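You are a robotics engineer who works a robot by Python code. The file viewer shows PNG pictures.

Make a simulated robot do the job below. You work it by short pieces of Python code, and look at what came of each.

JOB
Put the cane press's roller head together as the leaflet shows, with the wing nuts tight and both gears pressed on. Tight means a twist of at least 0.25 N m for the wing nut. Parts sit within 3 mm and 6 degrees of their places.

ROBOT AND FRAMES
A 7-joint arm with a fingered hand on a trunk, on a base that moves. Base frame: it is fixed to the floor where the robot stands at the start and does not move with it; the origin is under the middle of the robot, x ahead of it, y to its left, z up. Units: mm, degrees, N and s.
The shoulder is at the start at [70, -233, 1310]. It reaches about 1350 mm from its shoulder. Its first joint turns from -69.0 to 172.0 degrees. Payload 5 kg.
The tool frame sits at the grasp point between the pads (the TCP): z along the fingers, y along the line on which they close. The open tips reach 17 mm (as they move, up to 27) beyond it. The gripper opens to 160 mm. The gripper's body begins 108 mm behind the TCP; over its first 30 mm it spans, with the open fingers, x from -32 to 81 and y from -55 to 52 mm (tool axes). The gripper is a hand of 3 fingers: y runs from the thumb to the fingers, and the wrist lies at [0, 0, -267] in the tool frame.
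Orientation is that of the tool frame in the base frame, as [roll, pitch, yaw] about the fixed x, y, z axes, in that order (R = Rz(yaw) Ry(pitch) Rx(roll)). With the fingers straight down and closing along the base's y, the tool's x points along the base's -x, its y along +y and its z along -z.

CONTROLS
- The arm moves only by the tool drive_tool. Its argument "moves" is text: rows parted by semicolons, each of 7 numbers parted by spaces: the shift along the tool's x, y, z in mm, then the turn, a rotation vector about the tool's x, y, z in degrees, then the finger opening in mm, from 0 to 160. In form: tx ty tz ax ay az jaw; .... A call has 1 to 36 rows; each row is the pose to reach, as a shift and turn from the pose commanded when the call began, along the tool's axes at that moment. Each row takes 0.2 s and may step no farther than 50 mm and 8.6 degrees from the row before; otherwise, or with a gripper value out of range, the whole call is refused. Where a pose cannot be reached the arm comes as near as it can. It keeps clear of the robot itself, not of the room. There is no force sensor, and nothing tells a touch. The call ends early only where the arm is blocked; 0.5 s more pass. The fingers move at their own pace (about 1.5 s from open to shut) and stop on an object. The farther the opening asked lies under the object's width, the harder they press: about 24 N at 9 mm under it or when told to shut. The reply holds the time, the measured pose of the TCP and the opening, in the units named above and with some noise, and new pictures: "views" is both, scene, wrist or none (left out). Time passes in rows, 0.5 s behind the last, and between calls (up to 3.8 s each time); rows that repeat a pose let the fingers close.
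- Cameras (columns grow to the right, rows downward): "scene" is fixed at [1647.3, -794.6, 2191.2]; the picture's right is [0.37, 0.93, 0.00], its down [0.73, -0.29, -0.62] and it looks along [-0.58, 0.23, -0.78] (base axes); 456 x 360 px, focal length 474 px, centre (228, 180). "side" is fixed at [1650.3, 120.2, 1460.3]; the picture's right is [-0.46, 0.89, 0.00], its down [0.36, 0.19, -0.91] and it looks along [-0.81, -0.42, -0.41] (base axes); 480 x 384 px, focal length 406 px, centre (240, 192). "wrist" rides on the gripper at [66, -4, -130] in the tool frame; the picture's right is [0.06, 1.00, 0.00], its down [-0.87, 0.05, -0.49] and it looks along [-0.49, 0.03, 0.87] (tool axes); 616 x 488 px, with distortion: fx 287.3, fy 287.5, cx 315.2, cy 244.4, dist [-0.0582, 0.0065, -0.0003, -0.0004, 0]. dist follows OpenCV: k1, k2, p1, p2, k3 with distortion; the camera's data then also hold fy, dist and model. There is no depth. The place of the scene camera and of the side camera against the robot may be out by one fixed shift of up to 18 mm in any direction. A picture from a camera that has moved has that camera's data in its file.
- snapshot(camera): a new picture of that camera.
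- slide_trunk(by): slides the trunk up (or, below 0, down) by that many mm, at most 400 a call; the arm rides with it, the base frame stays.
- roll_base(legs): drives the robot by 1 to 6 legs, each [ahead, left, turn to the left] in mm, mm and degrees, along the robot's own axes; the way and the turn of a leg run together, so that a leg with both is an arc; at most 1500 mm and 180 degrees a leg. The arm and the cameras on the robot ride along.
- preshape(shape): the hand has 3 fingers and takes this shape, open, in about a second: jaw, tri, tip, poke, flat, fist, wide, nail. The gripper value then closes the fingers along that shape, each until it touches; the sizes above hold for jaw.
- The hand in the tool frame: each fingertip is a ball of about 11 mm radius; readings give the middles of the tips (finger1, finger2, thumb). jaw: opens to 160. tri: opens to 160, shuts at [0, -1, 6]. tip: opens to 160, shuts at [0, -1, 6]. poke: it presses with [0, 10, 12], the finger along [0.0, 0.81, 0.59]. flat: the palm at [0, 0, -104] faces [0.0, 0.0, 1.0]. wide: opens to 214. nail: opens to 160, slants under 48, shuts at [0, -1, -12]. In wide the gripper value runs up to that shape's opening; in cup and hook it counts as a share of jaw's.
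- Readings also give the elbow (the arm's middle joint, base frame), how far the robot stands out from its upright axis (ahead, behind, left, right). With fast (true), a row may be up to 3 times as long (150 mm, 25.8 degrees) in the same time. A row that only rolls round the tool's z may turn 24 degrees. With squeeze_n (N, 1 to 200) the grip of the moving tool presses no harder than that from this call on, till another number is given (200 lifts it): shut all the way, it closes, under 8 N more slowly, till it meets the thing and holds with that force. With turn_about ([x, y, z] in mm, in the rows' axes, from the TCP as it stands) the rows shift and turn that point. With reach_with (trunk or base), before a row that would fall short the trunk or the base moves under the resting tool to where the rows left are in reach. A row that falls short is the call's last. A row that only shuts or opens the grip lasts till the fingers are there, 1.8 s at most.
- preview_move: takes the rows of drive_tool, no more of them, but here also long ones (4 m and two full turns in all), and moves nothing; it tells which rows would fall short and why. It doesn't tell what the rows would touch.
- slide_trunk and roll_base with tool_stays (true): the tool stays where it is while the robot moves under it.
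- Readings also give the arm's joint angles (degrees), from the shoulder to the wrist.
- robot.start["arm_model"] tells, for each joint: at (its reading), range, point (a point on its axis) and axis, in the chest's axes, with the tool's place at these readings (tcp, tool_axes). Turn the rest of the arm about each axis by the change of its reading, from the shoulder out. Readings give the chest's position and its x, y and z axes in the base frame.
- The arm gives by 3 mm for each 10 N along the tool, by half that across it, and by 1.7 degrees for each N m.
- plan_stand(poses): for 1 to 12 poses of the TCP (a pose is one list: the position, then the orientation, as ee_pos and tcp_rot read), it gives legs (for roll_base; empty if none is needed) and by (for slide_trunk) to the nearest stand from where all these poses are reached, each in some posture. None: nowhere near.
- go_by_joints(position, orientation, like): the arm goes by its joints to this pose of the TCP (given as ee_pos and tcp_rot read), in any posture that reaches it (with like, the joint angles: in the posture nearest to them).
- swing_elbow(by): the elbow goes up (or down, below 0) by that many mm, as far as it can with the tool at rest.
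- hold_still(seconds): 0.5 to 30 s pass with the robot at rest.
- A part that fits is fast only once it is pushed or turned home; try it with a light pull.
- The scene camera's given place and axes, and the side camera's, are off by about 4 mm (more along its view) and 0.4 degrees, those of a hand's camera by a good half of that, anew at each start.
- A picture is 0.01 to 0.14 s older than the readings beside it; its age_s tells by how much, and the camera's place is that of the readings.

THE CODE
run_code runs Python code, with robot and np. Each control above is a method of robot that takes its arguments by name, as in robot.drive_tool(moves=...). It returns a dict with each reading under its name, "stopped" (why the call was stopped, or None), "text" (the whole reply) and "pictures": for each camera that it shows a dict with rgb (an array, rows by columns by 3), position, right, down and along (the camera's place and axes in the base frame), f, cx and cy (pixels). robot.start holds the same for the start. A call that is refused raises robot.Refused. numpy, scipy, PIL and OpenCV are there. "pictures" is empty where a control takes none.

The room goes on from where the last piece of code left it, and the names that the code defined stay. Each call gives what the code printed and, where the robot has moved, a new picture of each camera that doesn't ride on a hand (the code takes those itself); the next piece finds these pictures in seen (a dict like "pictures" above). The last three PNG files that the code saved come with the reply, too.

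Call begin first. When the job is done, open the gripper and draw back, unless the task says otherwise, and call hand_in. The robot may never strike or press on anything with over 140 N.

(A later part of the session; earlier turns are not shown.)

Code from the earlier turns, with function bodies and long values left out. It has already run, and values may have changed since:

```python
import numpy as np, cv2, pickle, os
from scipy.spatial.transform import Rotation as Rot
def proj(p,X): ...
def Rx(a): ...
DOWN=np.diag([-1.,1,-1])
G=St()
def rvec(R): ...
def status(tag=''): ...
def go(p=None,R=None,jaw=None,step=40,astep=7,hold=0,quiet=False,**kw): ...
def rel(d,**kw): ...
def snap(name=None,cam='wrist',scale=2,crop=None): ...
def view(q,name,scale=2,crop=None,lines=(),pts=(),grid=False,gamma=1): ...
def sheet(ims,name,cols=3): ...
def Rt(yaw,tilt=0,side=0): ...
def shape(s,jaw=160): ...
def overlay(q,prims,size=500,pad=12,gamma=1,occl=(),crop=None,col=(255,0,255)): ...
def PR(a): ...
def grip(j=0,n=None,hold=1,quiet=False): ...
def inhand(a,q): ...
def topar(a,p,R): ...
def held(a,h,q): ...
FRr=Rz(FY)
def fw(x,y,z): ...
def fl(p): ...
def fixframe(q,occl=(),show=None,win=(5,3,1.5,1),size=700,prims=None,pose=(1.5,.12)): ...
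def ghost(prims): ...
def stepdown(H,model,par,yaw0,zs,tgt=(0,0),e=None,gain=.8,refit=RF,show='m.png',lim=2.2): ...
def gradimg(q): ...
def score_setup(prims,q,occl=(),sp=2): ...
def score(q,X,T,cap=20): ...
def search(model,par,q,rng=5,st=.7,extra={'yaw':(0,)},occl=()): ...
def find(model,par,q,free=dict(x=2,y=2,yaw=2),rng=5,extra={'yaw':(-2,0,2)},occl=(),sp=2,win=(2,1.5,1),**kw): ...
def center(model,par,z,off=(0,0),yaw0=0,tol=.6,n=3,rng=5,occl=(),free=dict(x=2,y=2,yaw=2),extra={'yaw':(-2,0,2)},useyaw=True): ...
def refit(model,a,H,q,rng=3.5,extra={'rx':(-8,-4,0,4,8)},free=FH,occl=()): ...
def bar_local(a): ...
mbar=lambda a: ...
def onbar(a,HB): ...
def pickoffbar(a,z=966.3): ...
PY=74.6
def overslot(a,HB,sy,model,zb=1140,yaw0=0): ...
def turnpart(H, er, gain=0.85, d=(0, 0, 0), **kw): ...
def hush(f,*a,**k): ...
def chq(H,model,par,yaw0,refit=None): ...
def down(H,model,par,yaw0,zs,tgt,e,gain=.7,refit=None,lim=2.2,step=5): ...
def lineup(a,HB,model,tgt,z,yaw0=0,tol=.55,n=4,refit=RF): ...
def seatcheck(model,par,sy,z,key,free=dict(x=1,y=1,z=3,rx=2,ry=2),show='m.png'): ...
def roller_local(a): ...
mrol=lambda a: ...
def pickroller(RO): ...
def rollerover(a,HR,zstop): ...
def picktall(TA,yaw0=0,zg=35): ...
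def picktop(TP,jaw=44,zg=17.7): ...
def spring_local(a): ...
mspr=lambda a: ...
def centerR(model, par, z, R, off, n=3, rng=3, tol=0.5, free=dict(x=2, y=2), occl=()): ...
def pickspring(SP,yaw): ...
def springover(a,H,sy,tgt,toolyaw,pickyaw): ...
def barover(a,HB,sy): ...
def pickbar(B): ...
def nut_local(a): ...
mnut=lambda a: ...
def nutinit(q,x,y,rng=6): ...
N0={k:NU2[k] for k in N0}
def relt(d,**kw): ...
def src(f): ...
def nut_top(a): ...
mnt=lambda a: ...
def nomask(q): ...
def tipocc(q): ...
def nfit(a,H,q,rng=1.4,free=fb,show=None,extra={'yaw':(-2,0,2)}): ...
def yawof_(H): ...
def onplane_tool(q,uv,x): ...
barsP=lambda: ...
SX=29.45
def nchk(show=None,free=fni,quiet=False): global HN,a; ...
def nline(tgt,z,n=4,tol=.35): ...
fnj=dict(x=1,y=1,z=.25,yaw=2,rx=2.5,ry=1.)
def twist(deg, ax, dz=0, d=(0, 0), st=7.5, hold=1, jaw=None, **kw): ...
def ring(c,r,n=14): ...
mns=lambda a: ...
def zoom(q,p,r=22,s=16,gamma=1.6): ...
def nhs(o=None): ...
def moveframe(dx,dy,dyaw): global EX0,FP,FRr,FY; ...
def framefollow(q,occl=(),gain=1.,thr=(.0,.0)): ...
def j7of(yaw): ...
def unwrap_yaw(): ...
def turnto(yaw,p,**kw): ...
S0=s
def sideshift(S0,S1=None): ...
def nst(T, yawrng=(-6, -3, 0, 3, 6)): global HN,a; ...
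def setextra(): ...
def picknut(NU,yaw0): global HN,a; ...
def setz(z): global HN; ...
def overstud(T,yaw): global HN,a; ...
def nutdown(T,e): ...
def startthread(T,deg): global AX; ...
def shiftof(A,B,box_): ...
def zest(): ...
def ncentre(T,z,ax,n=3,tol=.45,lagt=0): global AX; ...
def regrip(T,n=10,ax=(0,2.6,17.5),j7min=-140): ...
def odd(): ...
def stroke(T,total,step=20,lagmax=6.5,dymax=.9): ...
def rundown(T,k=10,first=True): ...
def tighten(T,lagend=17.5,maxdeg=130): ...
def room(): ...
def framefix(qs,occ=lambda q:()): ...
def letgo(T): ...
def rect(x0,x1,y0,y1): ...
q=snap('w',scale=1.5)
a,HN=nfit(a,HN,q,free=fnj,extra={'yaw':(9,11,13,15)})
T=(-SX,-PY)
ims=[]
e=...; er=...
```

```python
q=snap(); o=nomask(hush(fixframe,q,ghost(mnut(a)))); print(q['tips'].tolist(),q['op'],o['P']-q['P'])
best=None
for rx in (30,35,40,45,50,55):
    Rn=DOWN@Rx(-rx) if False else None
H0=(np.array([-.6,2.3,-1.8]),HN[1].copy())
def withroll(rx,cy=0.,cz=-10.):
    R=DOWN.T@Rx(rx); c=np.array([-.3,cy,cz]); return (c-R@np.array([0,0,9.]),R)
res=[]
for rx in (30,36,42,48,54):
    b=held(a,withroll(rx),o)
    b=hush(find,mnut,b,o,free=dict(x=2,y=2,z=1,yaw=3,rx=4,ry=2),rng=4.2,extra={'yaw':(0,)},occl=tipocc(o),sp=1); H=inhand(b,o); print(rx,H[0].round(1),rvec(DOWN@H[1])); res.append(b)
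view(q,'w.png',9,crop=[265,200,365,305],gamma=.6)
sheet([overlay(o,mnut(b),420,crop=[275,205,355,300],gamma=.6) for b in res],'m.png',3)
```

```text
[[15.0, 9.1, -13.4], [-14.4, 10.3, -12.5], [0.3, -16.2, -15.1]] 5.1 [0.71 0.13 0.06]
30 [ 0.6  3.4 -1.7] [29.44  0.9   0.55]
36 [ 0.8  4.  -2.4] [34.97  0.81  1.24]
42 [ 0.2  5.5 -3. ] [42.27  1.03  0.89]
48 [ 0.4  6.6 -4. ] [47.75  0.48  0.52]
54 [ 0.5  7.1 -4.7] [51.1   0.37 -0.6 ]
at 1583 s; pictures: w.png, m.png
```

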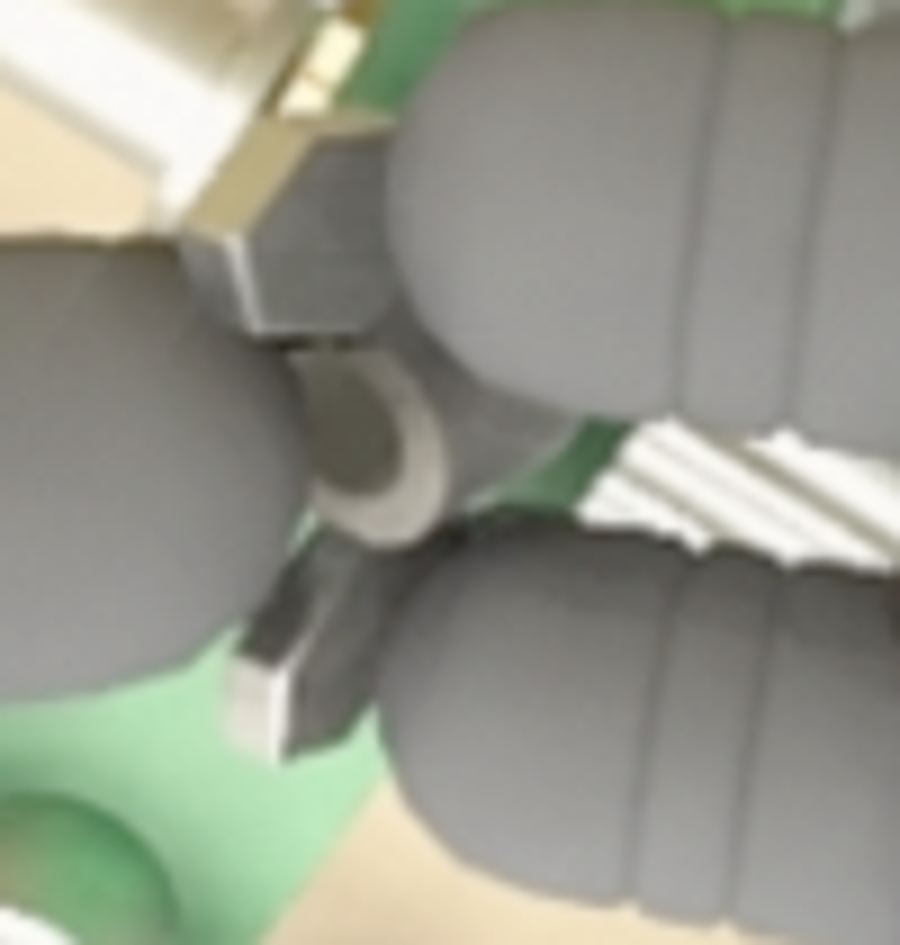

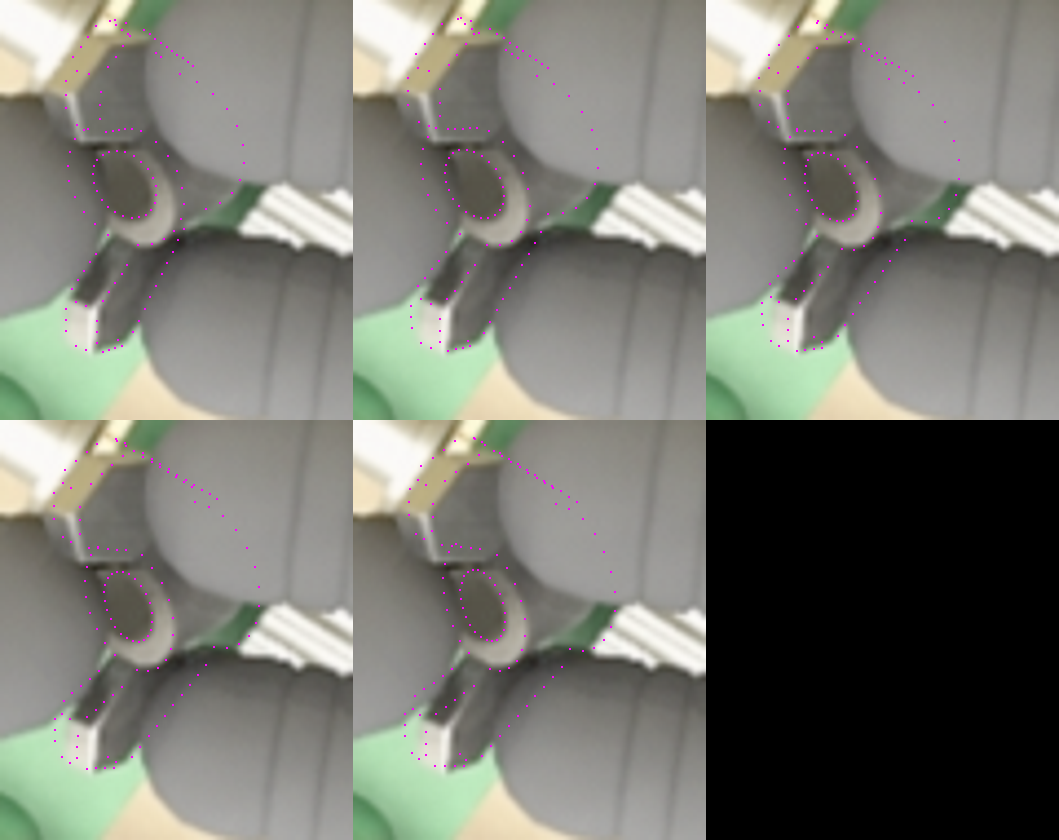

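```python
from scipy.optimize import least_squares
n=N0; t=n['t']
# nut axes as the tool's with z up: +X = near wing (tool +x); the tool frame is DOWN-like, so build in tool coordinates
def nutpts(p):
    R=Rot.from_rotvec(p[3:],degrees=True).as_matrix()
    L=np.array([[n['w2'],-t,n['zw']],[n['w2'],t,n['zw']],[n['w1'],t,n['zw']],[n['w3'],-t,n['z3']],[n['w3'],t,n['z3']],[-n['w1'],-t,n['zw']],[-n['w1'],t,n['zw']],[-n['w2'],-t,n['zw']],[-n['w2'],t,n['zw']],[-n['w3'],t,n['z3']]])*[1,1,-1]
    return p[:3]+L@R.T,R
UV=np.array([(180,232),(238,235),(258,333),(262,122),(318,135),(228,657),(290,675),(222,738),(283,760),(345,742)])/9+[265,200]-.5
f=lambda p:(np.array(proj(o,o['P']+nutpts(p)[0]@o['R'].T))-UV).ravel()
r=least_squares(f,[0,4,-1,-35,0,0]); print(r.x.round(1),np.abs(r.fun).max().round(2))
Rn=nutpts(r.x)[1]; nb=o['P']+o['R']@r.x[:3]; axw=o['R']@Rn@[0,0,-1]
stud=fw(T[0],T[1],1128.7); print('nut foot in frame',fl(nb).round(1),'axis',(FRr.T@axw).round(2),'tilt',np.degrees(np.arccos(axw[2])).round(1))
print('stud tip in nut axes (x,y,-z)',(Rn.T@o['R'].T@(stud-nb)).round(1),' in tool',(o['R'].T@(stud-o['P'])).round(1))
print('tips in nut axes',[(Rn.T@(np.array(tt)-r.x[:3])).round(1).tolist() for tt in q['tips']])
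b=topar(a,nb,o['R']@Rn@np.diag([-1,1,-1.])); overlay(o,mnut(b)+ring(stud,3),800,crop=[275,205,355,300],gamma=.6).save('m.png')
```

```text
[ -5.3   2.5   7.1 -31.5   0.9  -4.9] 1.21
nut foot in frame [ -23.5  -73.9 1116.3] axis [ 0.17 -0.28  0.95] tilt 18.9
stud tip in nut axes (x,y,-z) [  5.5   6.3 -10.9]  in tool [ 0.2  1.7 -5.5]
tips in nut axes [[19.5, 17.9, -13.2], [-9.8, 16.2, -12.9], [7.0, -3.8, -28.4]]
at 1583 s; pictures: m.png
```

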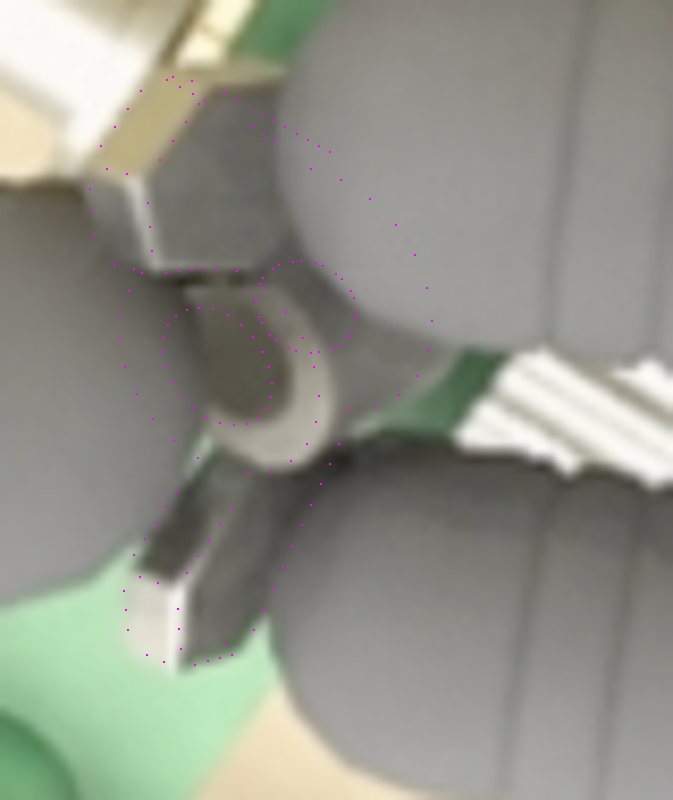

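```python
tp=np.array(q['tips'],float)
def f2(p):
    X,R=nutpts(p); c=p[:3]+R@[0,0,-n['H']]
    e1=(np.array(proj(o,o['P']+np.vstack([X,c])@o['R'].T))-np.vstack([UV,np.array([350,428])/9+[265,200]-.5]))*np.r_[np.ones(10),3][:,None]
    loc=(tp-p[:3])@R
    return np.r_[e1.ravel(),4*(loc[0,1]-10.2),4*(loc[1,1]-10.2),1.5*(p[0]+.5)]
r=least_squares(f2,[0,4,-1,-35,0,0]); print(r.x.round(1),np.abs(r.fun).max().round(2))
Rn=nutpts(r.x)[1]; nb=o['P']+o['R']@r.x[:3]; axw=o['R']@Rn@[0,0,-1]
print('nut foot in frame',fl(nb).round(1),'axis',(FRr.T@axw).round(2),'tilt',np.degrees(np.arccos(axw[2])).round(1))
print('stud tip in nut axes (x,y,-z)',(Rn.T@o['R'].T@(stud-nb)).round(1),' in tool',(o['R'].T@(stud-o['P'])).round(1))
print('tips in nut axes',[(Rn.T@(np.array(tt)-r.x[:3])).round(1).tolist() for tt in q['tips']])
b=topar(a,nb,o['R']@Rn@np.diag([-1,1,-1.])); overlay(o,mnut(b)+ring(stud,3),800,crop=[275,205,355,300],gamma=.6).save('m.png')
s=snap('s','side',scale=14,crop=[200,115,260,170])
```

```text
[  0.7   5.3  -2.3 -41.    6.7  -3. ] 2.88
nut foot in frame [ -31.1  -72.2 1124.7] axis [ 0.31 -0.37  0.87] tilt 29.1
stud tip in nut axes (x,y,-z) [ 0.1 -0.6 -4.9]  in tool [ 0.2  1.7 -5.5]
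tips in nut axes [[14.8, 10.3, -4.1], [-14.5, 10.4, -6.3], [2.6, -7.8, -23.7]]
at 1583 s; pictures: m.png, s.png
```

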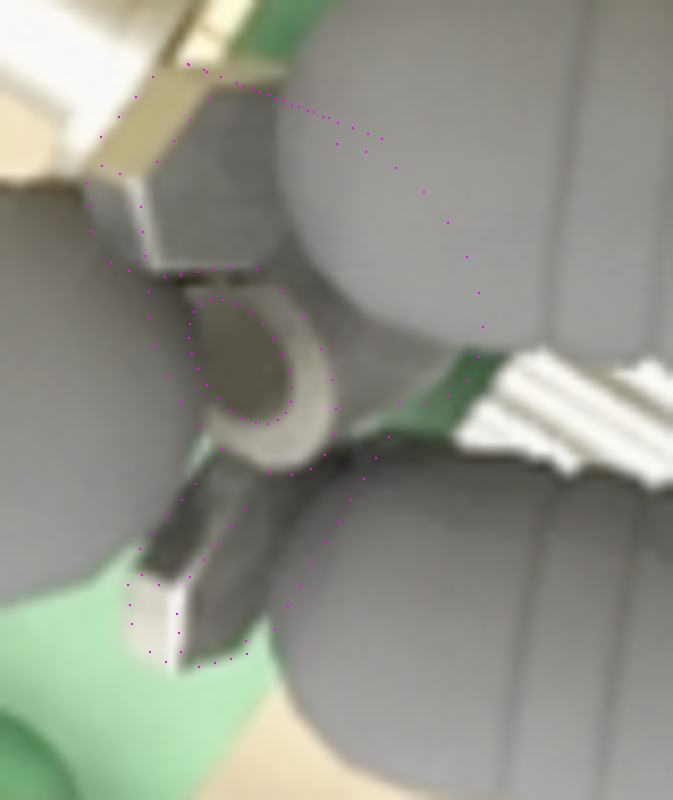

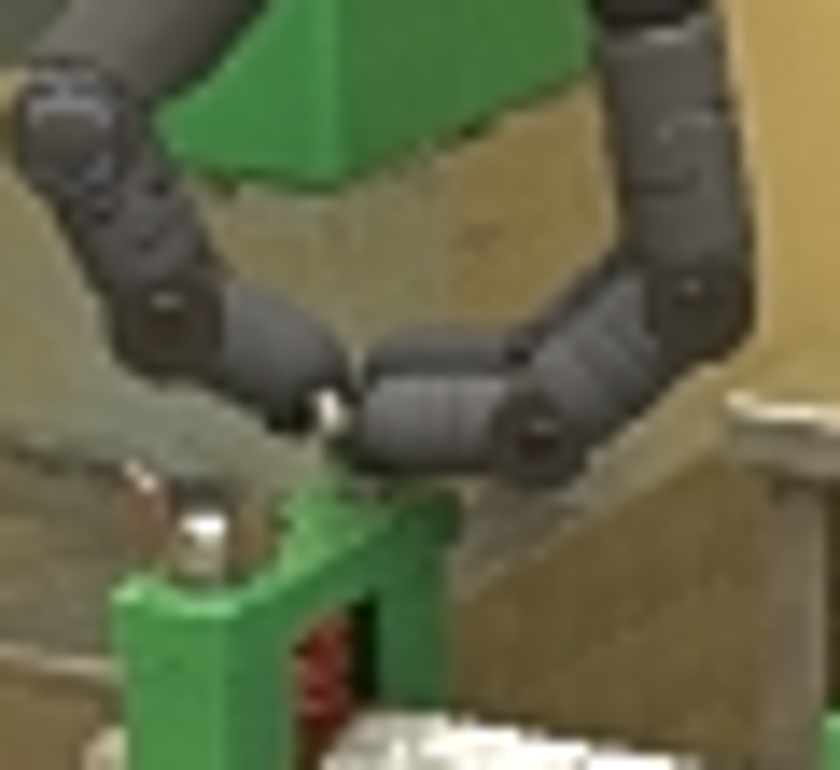

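```python
def rock(deg,d=(0,0,0),piv=np.array([.2,1.7,-5.5])):
    c=G.cp+G.cR@piv; R=G.cR@Rx(deg); ux=G.cR[:,0]*[1,1,0]; uy=G.cR[:,1]*[1,1,0]; uy/=np.linalg.norm(uy)
    go(c-R@piv+d[0]*ux+d[1]*uy+[0,0,d[2]],R,astep=2,step=2,hold=1,quiet=True)
def look():
    q=snap(); o=hush(fixframe,q,ghost(mnut(b))); G.q=q; G.o=o
    print('err',(q['P']-G.cp).round(1),'stud tip in tool',(o['R'].T@(stud-o['P'])).round(1),'tilt',np.degrees(np.arccos(-q['R'][2,2])).round(1),q['op'],q['tips'].tolist())
    return zoom(q,q['P']+q['R']@np.array([0,0,-10]),r=50,s=5,gamma=.7)
ims=[look()]
rock(5,(1.2,1.0,.5)); ims.append(look())
rock(4,(0,1.0,0)); ims.append(look())
sheet(ims,'m.png',3)
```

```text
err [-1.  -2.3  2.5] stud tip in tool [ 0.2  1.7 -5.5] tilt 12.4 5.1 [[15.0, 9.1, -13.4], [-14.4, 10.3, -12.5], [0.3, -16.2, -15.1]]
err [ 0.  -2.4  1.3] stud tip in tool [-0.1  1.  -5.9] tilt 17.3 4.6 [[15.0, 9.1, -13.4], [-14.4, 10.3, -12.5], [0.3, -15.6, -14.0]]
err [ 0.1 -1.8  0.8] stud tip in tool [ 0.1 -0.4 -6.1] tilt 21.1 4.2 [[14.2, 10.5, -11.7], [-15.3, 10.9, -11.8], [0.3, -15.2, -14.6]]
at 1584 s; pictures: scene, side, m.png
```

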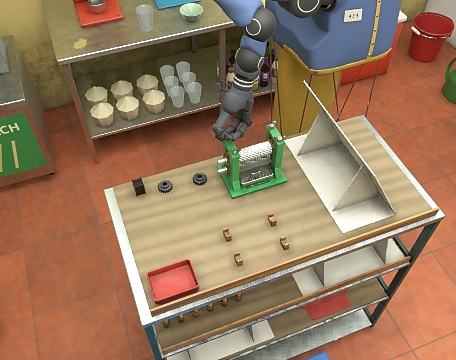

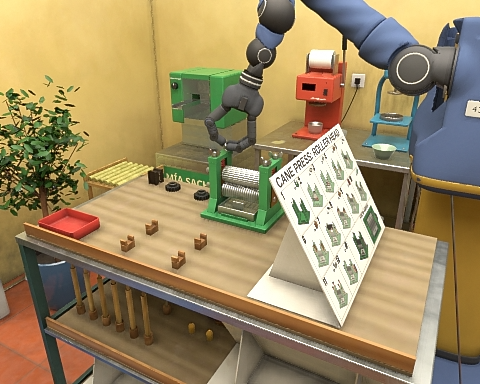

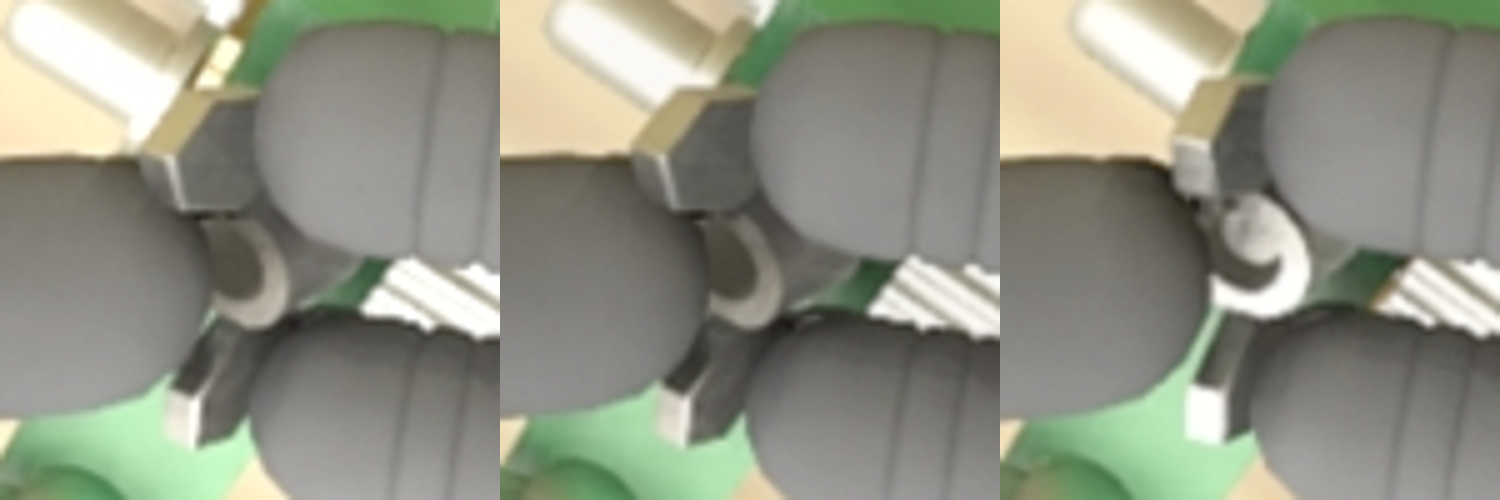

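```python
grip(26,quiet=True); ims=[look()]
rel([0,0,38],step=10,quiet=True); turnto(25,np.r_[fw(*T,0)[:2],1160]); shape('jaw'); grip(24,quiet=True)
G.hs=9.3; a=dict(a,yaw=25,rx=0,ry=0); AX=np.array([0,2.6,16.]); ims.append(nst(T).resize((500,500))); sheet(ims,'m.png',2)
```

```text
err [ 0.5 -1.5 -0.1] stud tip in tool [ 1.5 -0.8 -6.7] tilt 21.0 26.3 [[15.1, 24.5, -11.6], [-15.3, 23.1, -11.5], [0.0, -25.0, -13.0]]
Traceback (most recent call last):
  File "code178", line 2, in <module>
    rel([0,0,38],step=10,quiet=True); turnto(25,np.r_[fw(*T,0)[:2],1160]); shape('jaw'); grip(24,quiet=True)
                                      ~~~~~~^^^^^^^^^^^^^^^^^^^^^^^^^^^^^
  File "code133", line 13, in turnto
    runrows(rows+[rows[-1]],True,**kw)
    ~~~~~~~^^^^^^^^^^^^^^^^^^^^^^^^^^^
  File "code27", line 9, in runrows
    r=robot.drive_tool(moves='; '.join(rowof(*x) for x in ch),**kw)
Refused: row 1 steps farther than a row can; nothing moved
at 1587 s; pictures: scene, side
```

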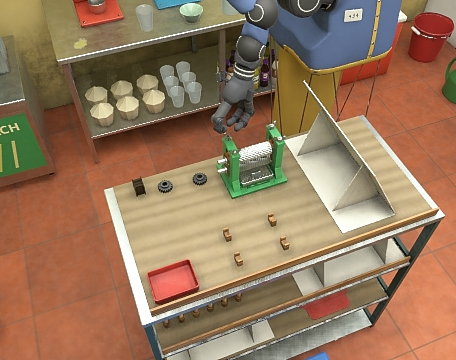

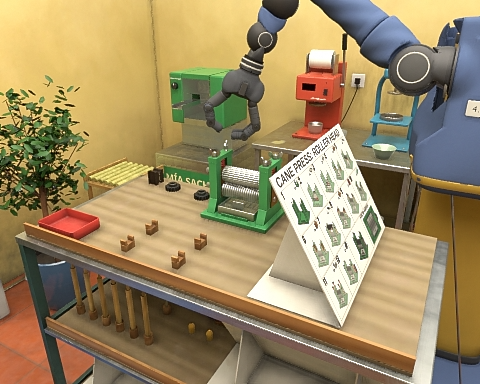

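```python
go(np.r_[fw(*T,0)[:2],1160],Rt(25),astep=5,quiet=True); shape('jaw'); grip(24,quiet=True)
G.hs=9.3; a=dict(a,yaw=25,rx=0,ry=0); AX=np.array([0,2.6,16.]); ims.append(nst(T).resize((500,500))); sheet(ims,'m.png',2)
```

```text
nut [ -29.7  -74.  1119.4] hs 9.59 yaw 21.8 | hand [ 0.7  1.1 39. ] lag -3.4 op 24.8 | axis off [-0.2  2.2] err [ 0.3 -1.2 -1. ] dyaw -0.01 tool 25.0 j7 1.2
at 1593 s; pictures: scene, side, m.png
```

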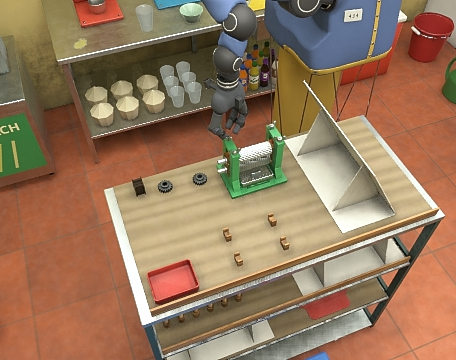

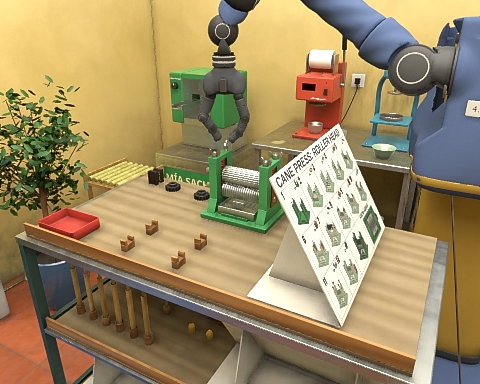

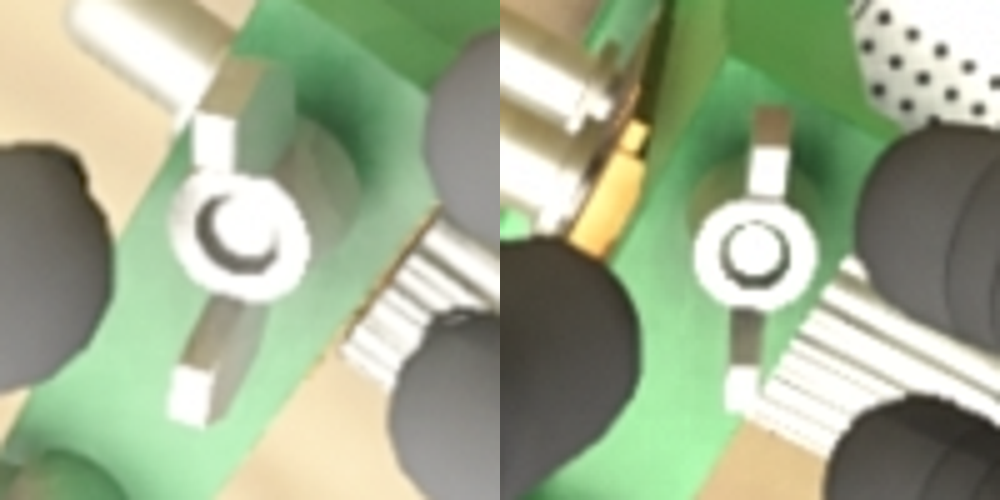

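```python
ZG=1135.6; ims=hush(regrip,T,j7min=-60); print(G.hs,HN[0],G.lag,room(),zest())
rel([0,0,-1.2],quiet=True,hold=1); ZG=1134.8
ims+=stroke(T,room()); print(G.why); ZG=1134.6; sheet(ims[:4]+ims[-4:],'m.png',4)
```

```text
9.100921349906224 [ 0.06  2.56 15.27] -0.11314291440271518 151.6 1135.1231267827675
  nut [ -28.3  -74.2 1119.6] hs 9.22 yaw 2.5 | hand [ 0.1  2.3 14.9] lag -0.5 op 6.5 | axis off [1.2 0.8] err [-0.   0.1  0.4] dyaw -0.25 tool 2.5 j7 23.9
  nut [ -28.9  -74.4 1119.5] hs 9.21 yaw -16.3 | hand [ 0.   2.3 15.4] lag -0.6 op 5.7 | axis off [0.6 0.5] err [ 1.3 -0.5  0.1] dyaw -0.11 tool -16.3 j7 42.7
  nut [ -29.6  -74.8 1119.5] hs 9.58 yaw -35.2 | hand [ 0.3  2.1 14.3] lag -0.6 op 5.5 | axis off [0.4 0. ] err [ 1.2 -0.8  0.5] dyaw -0.15 tool -35.3 j7 61.5
  nut [ -29.7  -74.9 1119.1] hs 9.45 yaw -55.2 | hand [-0.1  2.6 14.6] lag -1.6 op 5.5 | axis off [-0.3 -0.2] err [ 0.7 -1.6  0.5] dyaw 0.03 tool -54.0 j7 80.6
  nut [ -29.5  -74.9 1119.2] hs 9.75 yaw -74.5 | hand [ 0.4  2.6 14.4] lag -1.6 op 5.5 | axis off [ 0.1 -0.7] err [ 0.2 -2.4  0.6] dyaw -0.13 tool -73.1 j7 99.5
  nut [ -30.   -75.2 1118.9] hs 9.81 yaw -93.1 | hand [-1.   2.7 16.1] lag -1.7 op 5.6 | axis off [-0.6  0.4] err [ 0.3 -1.5 -0.6] dyaw -0.15 tool -92.1 j7 118.8
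  nut [ -29.8  -75.  1118.9] hs 9.82 yaw -112.5 | hand [-0.2  2.7 15.5] lag -2.1 op 5.6 | axis off [-0.4 -0.2] err [-0.1 -2.3 -0.7] dyaw -0.14 tool -111.0 j7 137.8
  nut [ -30.5  -75.3 1118.9] hs 9.56 yaw -131.1 | hand [-0.7  2.7 16. ] lag -2.2 op 6.0 | axis off [-0.7 -0.1] err [-0.9 -1.6 -0.7] dyaw -0.23 tool -130.0 j7 156.6
None
at 1605 s; pictures: scene, side, m.png
```

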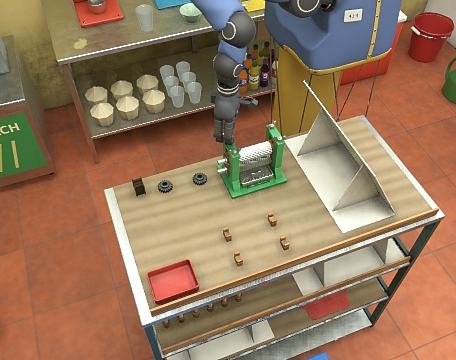

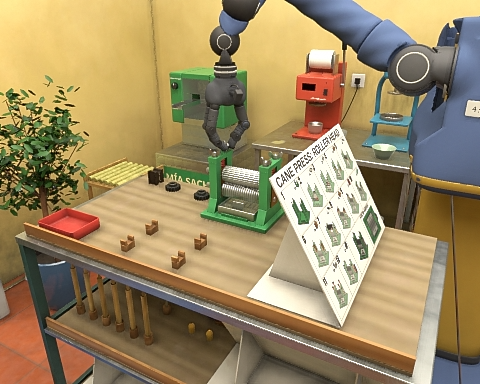

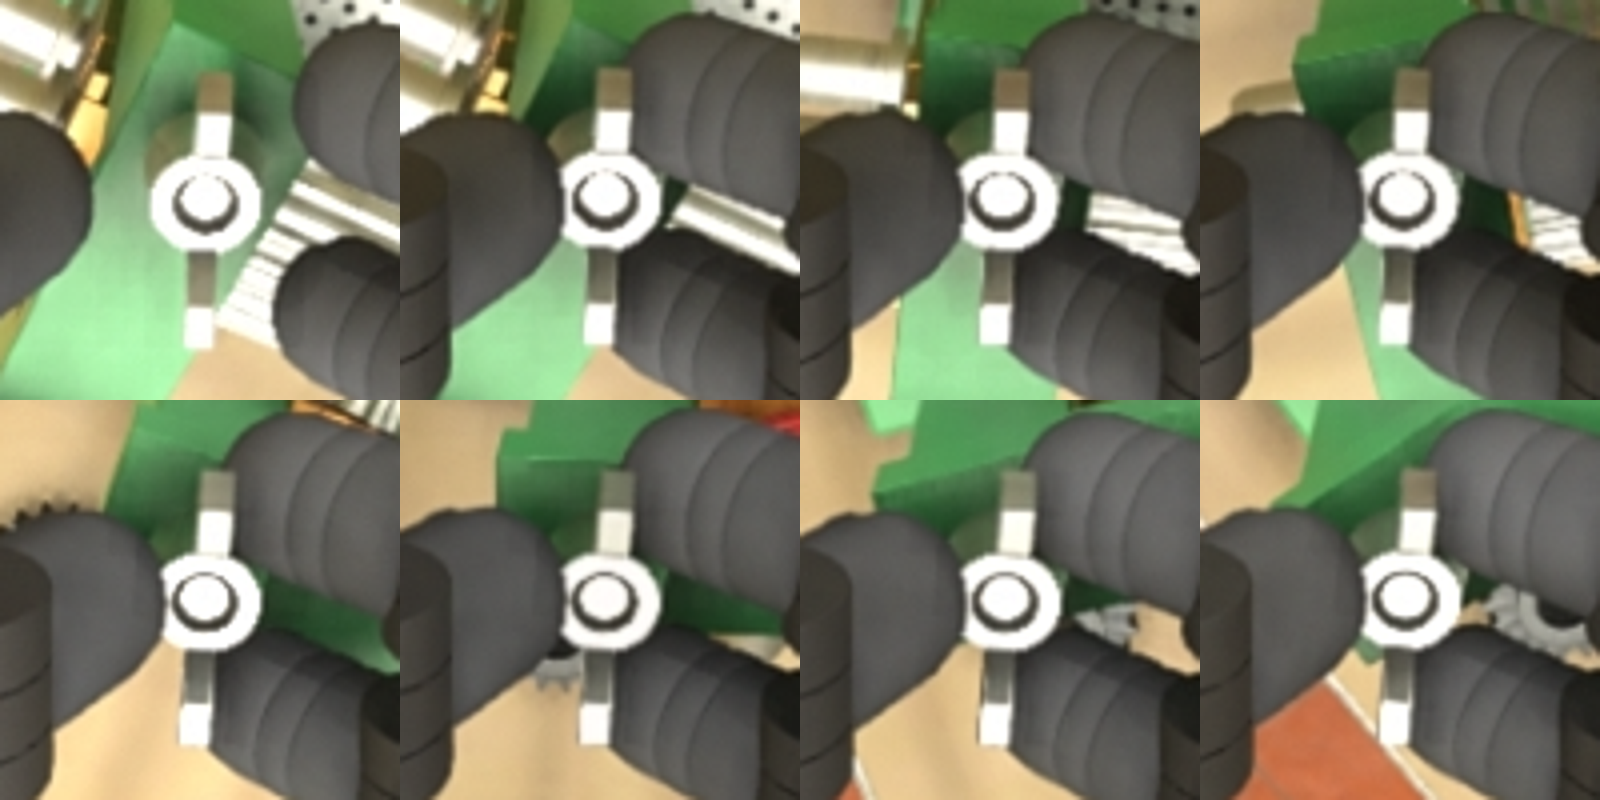

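```python
ims=rundown(T,9); sheet(ims[-8:],'m.png',4); print(room(),a['yaw'])
```

```text
regrip: hs 9.78 hand [-0.   2.5 15.3] z 1134.5 1135.0 lag 0.1 yaw -132 room 175 [[14.7, 11.7, 5.6], [-15.3, 12.9, 6.1], [-0.7, -15.3, 3.5]]
   turned 175 hs 10.05 hand [-0.7  2.6 16.7] z 1135.1 1135.0 lag 0.1 dyaw -0.04 op 4.4 off [-0.6 -0.2] total 175
regrip: hs 10.09 hand [-0.   3.2 16.4] z 1134.8 1135.4 lag -0.3 yaw 53 room 180 [[14.6, 13.2, 5.5], [-15.2, 13.2, 5.7], [0.2, -14.3, 4.9]]
   turned 126 hs 10.68 hand [-0.7  3.2 16.3] z 1134.4 1135.0 lag 6.8 dyaw -0.07 op 5.3 off [-0.7  1.3] total 302
resists [[15.1, 11.3, 6.3], [-14.5, 15.3, 6.2], [-0.1, -13.8, 5.4]]
56.0 -66.07072037517547
at 1646 s; pictures: scene, side, m.png
```

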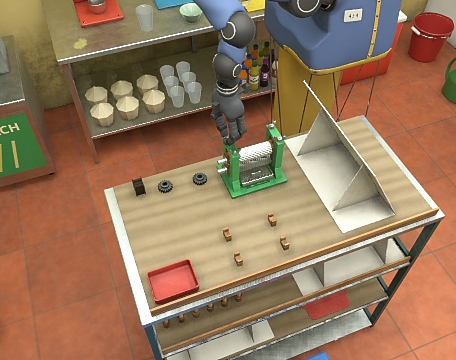

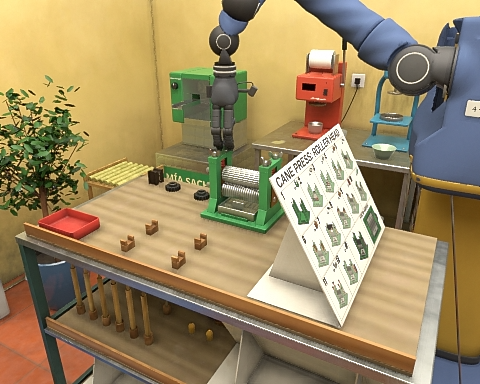

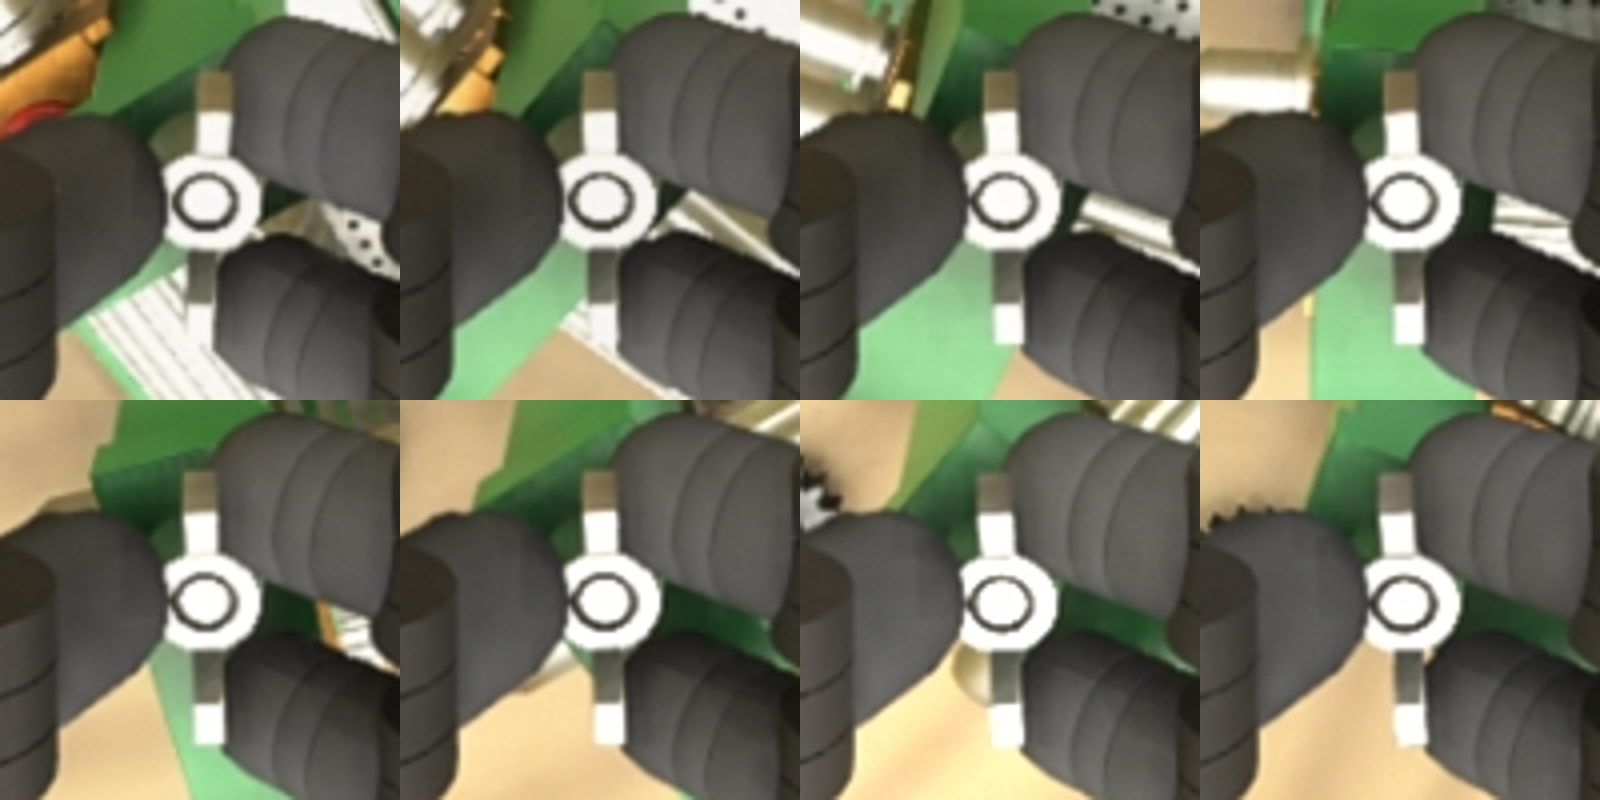

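```python
_stroke=stroke
def stroke(T,total,step=20): return _stroke(T,total,step,lagmax=10 if G.hs<12.7 else 7.8)
ims=rundown(T,9,first=False); sheet(ims[-8:],'m.png',4); print(room(),a['yaw'])
```

```text
turned 56 hs 10.57 hand [-1.   2.7 16.8] z 1134.8 1134.2 lag 7.6 dyaw 0.10 op 4.6 off [-0.4  0.2] total 56
regrip: hs 10.71 hand [-0.3  2.7 16.3] z 1134.3 1135.4 lag -0.2 yaw -121 room 186 [[14.9, 13.3, 6.0], [-15.5, 11.6, 7.3], [0.1, -14.1, 4.7]]
   turned 186 hs 11.31 hand [-0.9  2.9 17.5] z 1134.8 1134.6 lag 2.7 dyaw -0.03 op 3.8 off [-0.7  0.4] total 242
regrip: hs 11.00 hand [-0.4  2.1 16.7] z 1134.0 1134.8 lag 0.2 yaw 55 room 182 [[15.2, 12.4, 7.5], [-15.2, 11.4, 7.6], [0.0, -15.3, 5.1]]
   turned 182 hs 12.09 hand [-0.7  2.6 17.8] z 1134.7 1134.5 lag 1.7 dyaw -0.02 op 4.0 off [-0.3  0.2] total 424
regrip: hs 12.09 hand [-0.8  3.  18.4] z 1135.0 1135.4 lag -0.0 yaw -125 room 182 [[14.9, 12.8, 6.6], [-15.0, 13.2, 6.3], [0.1, -13.2, 4.8]]
   turned 182 hs 12.56 hand [-0.9  2.8 18.6] z 1134.9 1135.2 lag 5.3 dyaw 0.03 op 4.6 off [-0.4  0.5] total 606
regrip: hs 12.53 hand [-0.7  2.1 17.6] z 1133.7 1135.0 lag 0.2 yaw 58 room 185 [[15.2, 11.7, 6.1], [-14.9, 12.3, 5.8], [0.2, -14.2, 4.2]]
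   turned 185 hs 12.86 hand [-0.6  2.1 19.4] z 1135.5 1135.6 lag 5.3 dyaw -0.10 op 5.3 off [ 0.  -0.1] total 791
regrip: hs 13.22 hand [ 0.9  2.7 19.2] z 1134.9 1135.0 lag 0.8 yaw -121 room 185 [[14.5, 12.7, 6.3], [-15.2, 12.0, 7.1], [0.4, -11.9, 4.3]]
   turned 185 hs 13.25 hand [ 0.   2.6 20.2] z 1135.5 1135.5 lag 1.6 dyaw -0.07 op 3.9 off [-0.8 -0.5] total 976
regrip: hs 13.69 hand [-0.2  3.  18.7] z 1133.7 1134.7 lag -0.0 yaw 55 room 182 [[14.5, 13.3, 6.5], [-15.1, 13.0, 6.9], [0.5, -13.4, 4.0]]
   turned 91 hs 14.03 hand [-0.6  2.5 19.5] z 1134.6 1134.9 lag 11.0 dyaw 0.02 op 4.8 off [-0.9  0.6] total 1067
resists [[14.8, 11.9, 5.3], [-15.1, 15.4, 6.5], [-0.1, -13.3, 4.0]]
92.7 -24.587605303455152
at 1775 s; pictures: scene, side, m.png
```

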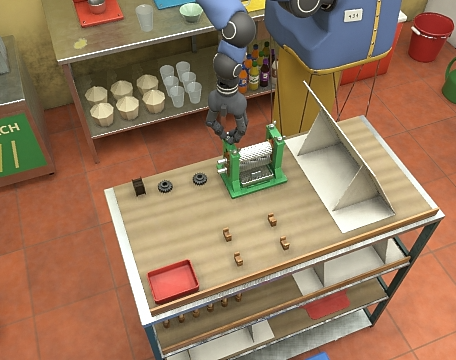

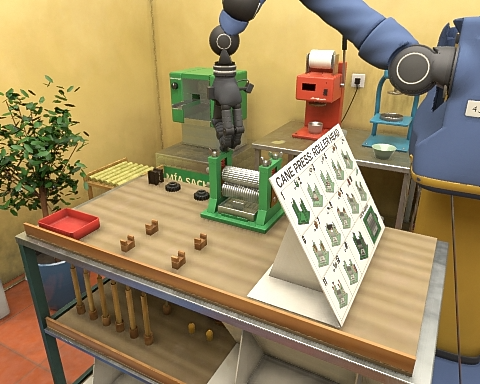

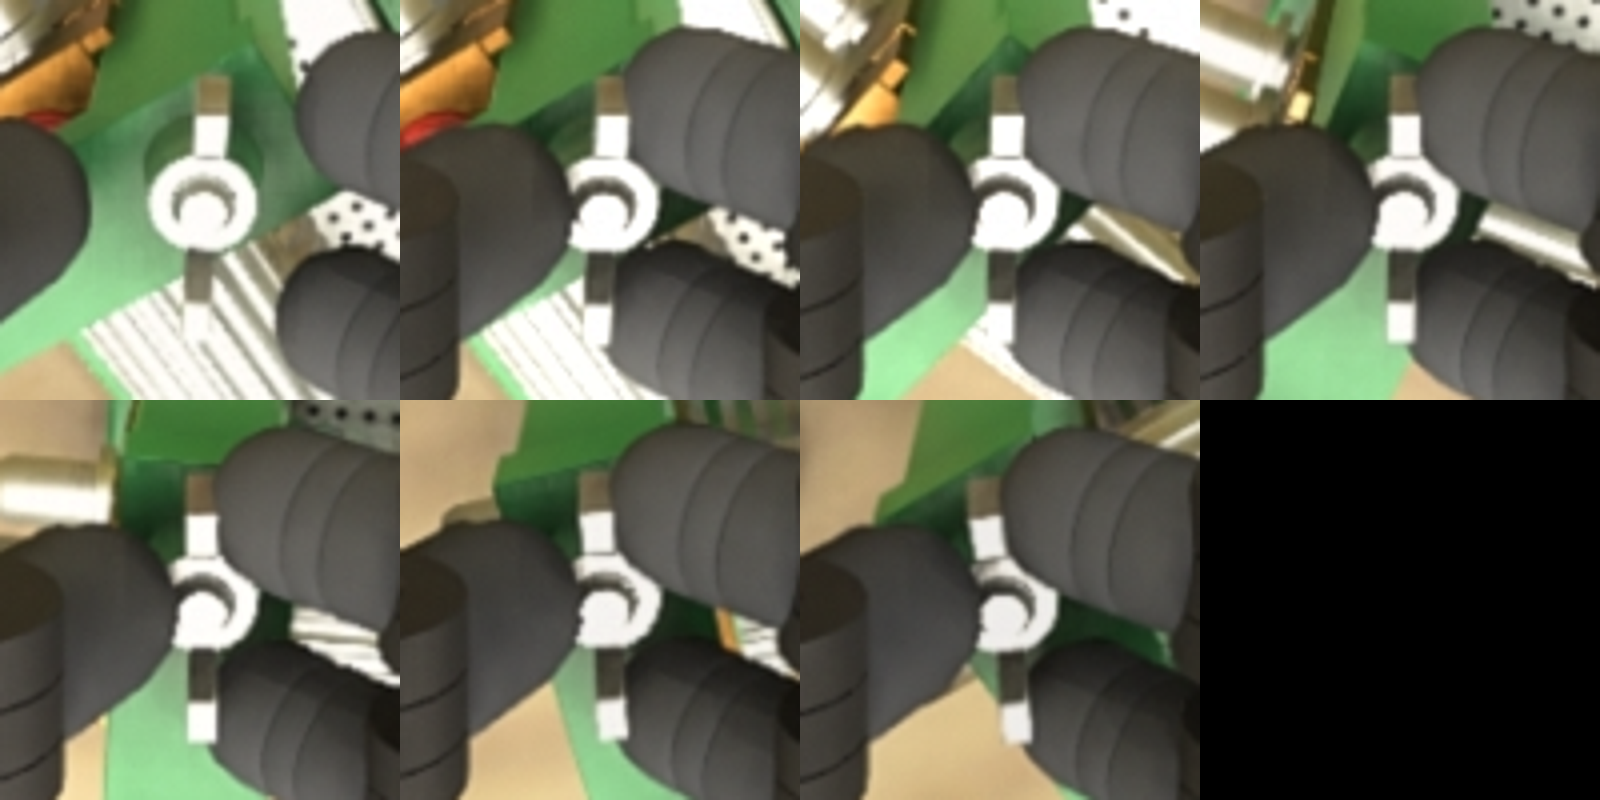

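```python
ZG=1135.4; ims=tighten(T,lagend=19,maxdeg=78); sheet(ims[-8:],'m.png',4)
```

```text
nut [ -29.3  -74.8 1114.7] hs 14.03 yaw -24.6 | hand [-1.4  2.3 20.9] lag 11.6 op 2.5 | axis off [-0.8  0.8] err [-0.8  0.1  2.7] dyaw -0.14 tool -36.4 j7 63.4
  tool 8 nut 10.5 lag 8.6 dyaw 0.41 err [-0.8 -0.   2.8] z 1136.3 off [-0.6  0.8] [[7.9, 3.6], [14.9, 7.3], [-5.1, 0.5]]
  tool 16 nut 17.4 lag 9.7 dyaw 0.43 err [-0.3 -0.1  2.9] z 1136.2 off [-0.5  1.2] [[7.9, 3.6], [15.5, 7.3], [-5.1, 0.5]]
  tool 24 nut 25.2 lag 9.8 dyaw 0.44 err [ 0.2 -0.1  2.5] z 1135.6 off [-0.2  1.1] [[7.9, 3.6], [15.7, 7.0], [-5.1, 0.5]]
  tool 32 nut 32.8 lag 10.2 dyaw 0.23 err [ 0.7 -0.5  3.6] z 1136.3 off [0.2 0.8] [[7.9, 3.6], [15.2, 7.4], [-5.1, 0.5]]
  tool 40 nut 40.3 lag 10.6 dyaw 0.59 err [ 1.4 -0.7  3.3] z 1136.6 off [0.5 0.9] [[7.9, 3.6], [15.2, 7.4], [-5.1, 0.5]]
  tool 48 nut 46.4 lag 12.1 dyaw 0.87 err [ 1.1 -0.3  3.1] z 1136.8 off [0.1 1.1] [[6.6, 3.9], [15.2, 7.4], [-5.1, 0.5]]
  tool 53 nut 53.4 lag 10.0 dyaw 0.96 err [ 0.6 -0.9  3.6] z 1137.1 off [-0.1  0.9] [[6.6, 3.9], [16.4, 7.7], [-5.1, 0.5]]
  tool 61 nut 58.7 lag 12.8 dyaw 0.81 err [ 1.2 -0.6  4.1] z 1137.0 off [0.2 0.7] [[6.6, 3.9], [16.4, 7.7], [-5.1, 0.5]]
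  tool 66 nut 62.9 lag 13.8 dyaw 0.64 err [ 1.  -1.2  4.3] z 1137.2 off [0.2 0.7] [[6.6, 3.9], [16.4, 7.7], [-5.1, 0.5]]
  tool 71 nut 59.7 lag 21.6 dyaw 0.94 err [ 1.3 -0.8  3.7] z 1136.9 off [0.1 1. ] [[6.6, 3.9], [16.5, 8.3], [-5.1, 0.5]]
at 1785 s; pictures: scene, side, m.png
```

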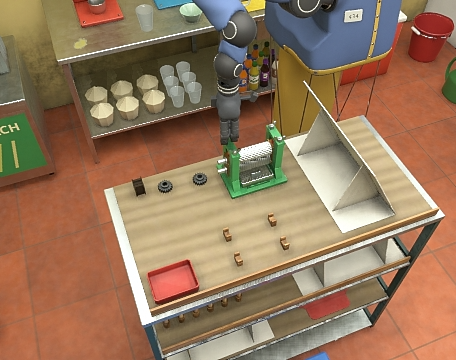

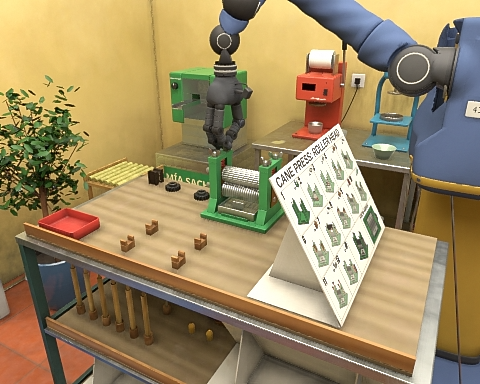

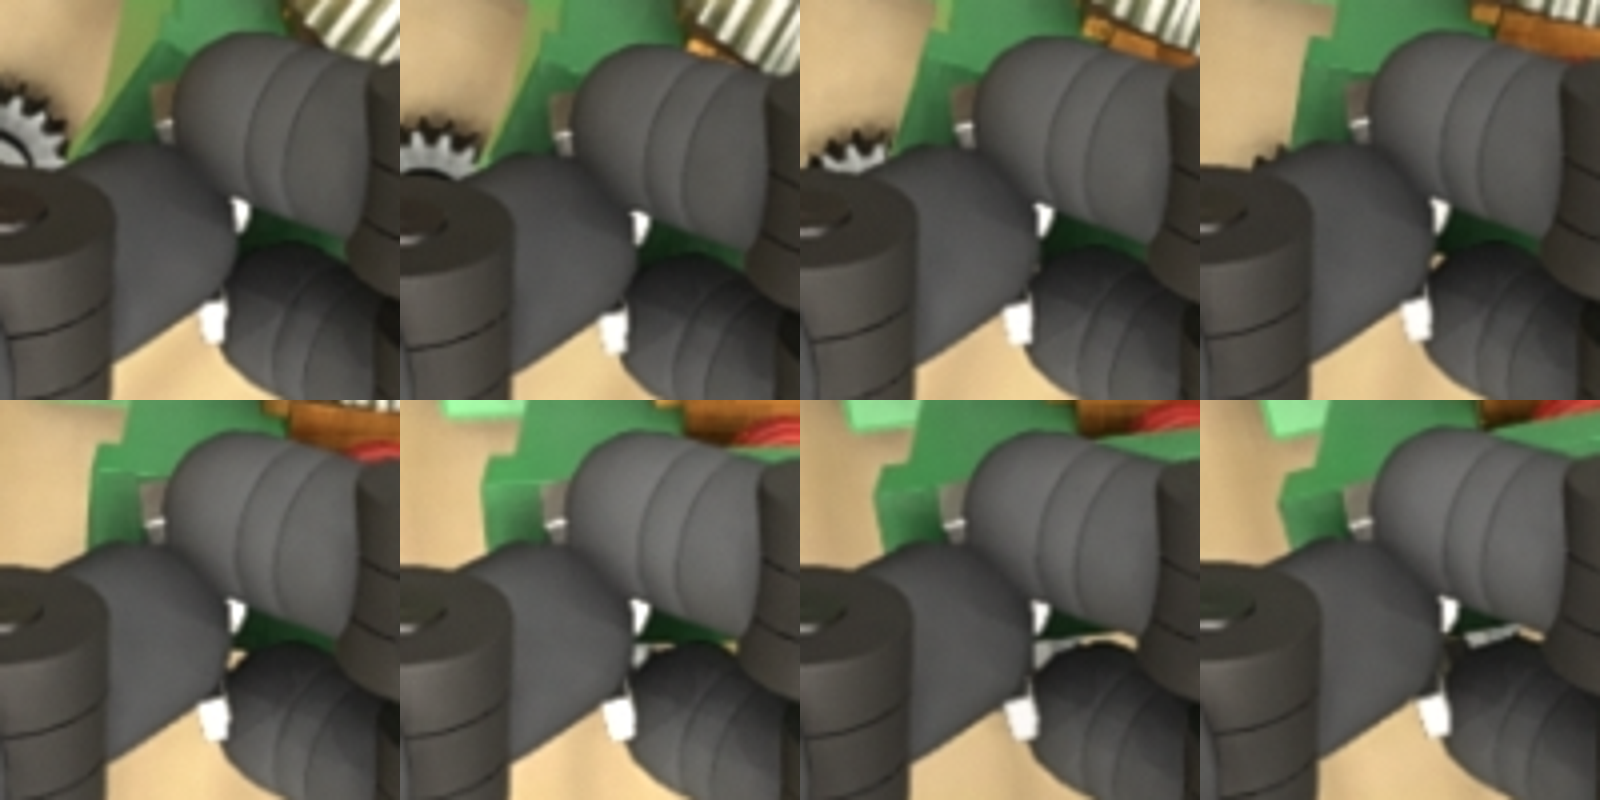

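```python
ims=letgo(T); NF4=dict(a,z=1115.0); G.nuts.append(NF4); setextra(); S3=sideshift(S0)
go(np.r_[G.cp[:2],1200],quiet=True); turnto(0,fw(40,-30,1215)); grip(120,quiet=True); q=snap('w'); sheet(ims,'m.png',2)
```

```text
nut [ -30.1  -75.4 1114.7] hs 13.40 yaw -84.0 | hand [-1.6  4.  21.7] lag 16.0 op 25.2 | axis off [-1.8  1.1] err [-1.2  0.3  0.7] dyaw -0.13 tool -100.4 j7 127.1
  wrist sprang back 1.07
  nut [ -30.1  -74.9 1115.3] hs 13.69 yaw -84.2 | hand [-1.3  3.3 48. ] lag 15.8 op 25.1 | axis off [-1.   1.1] err [ 0.1 -0.3  1.2] dyaw -0.09 tool -100.4 j7 126.3
[('L', [0.7599999904632568, -0.25999999046325684], 0.993), ('M', [0.6700000166893005, -0.2800000011920929], 0.994), ('topL', [0.6700000166893005, 0.25], 0.967), ('ref', [0.8600000143051147, -0.3100000023841858], 0.976)]
at 1794 s; pictures: scene, side, w.png, m.png
```

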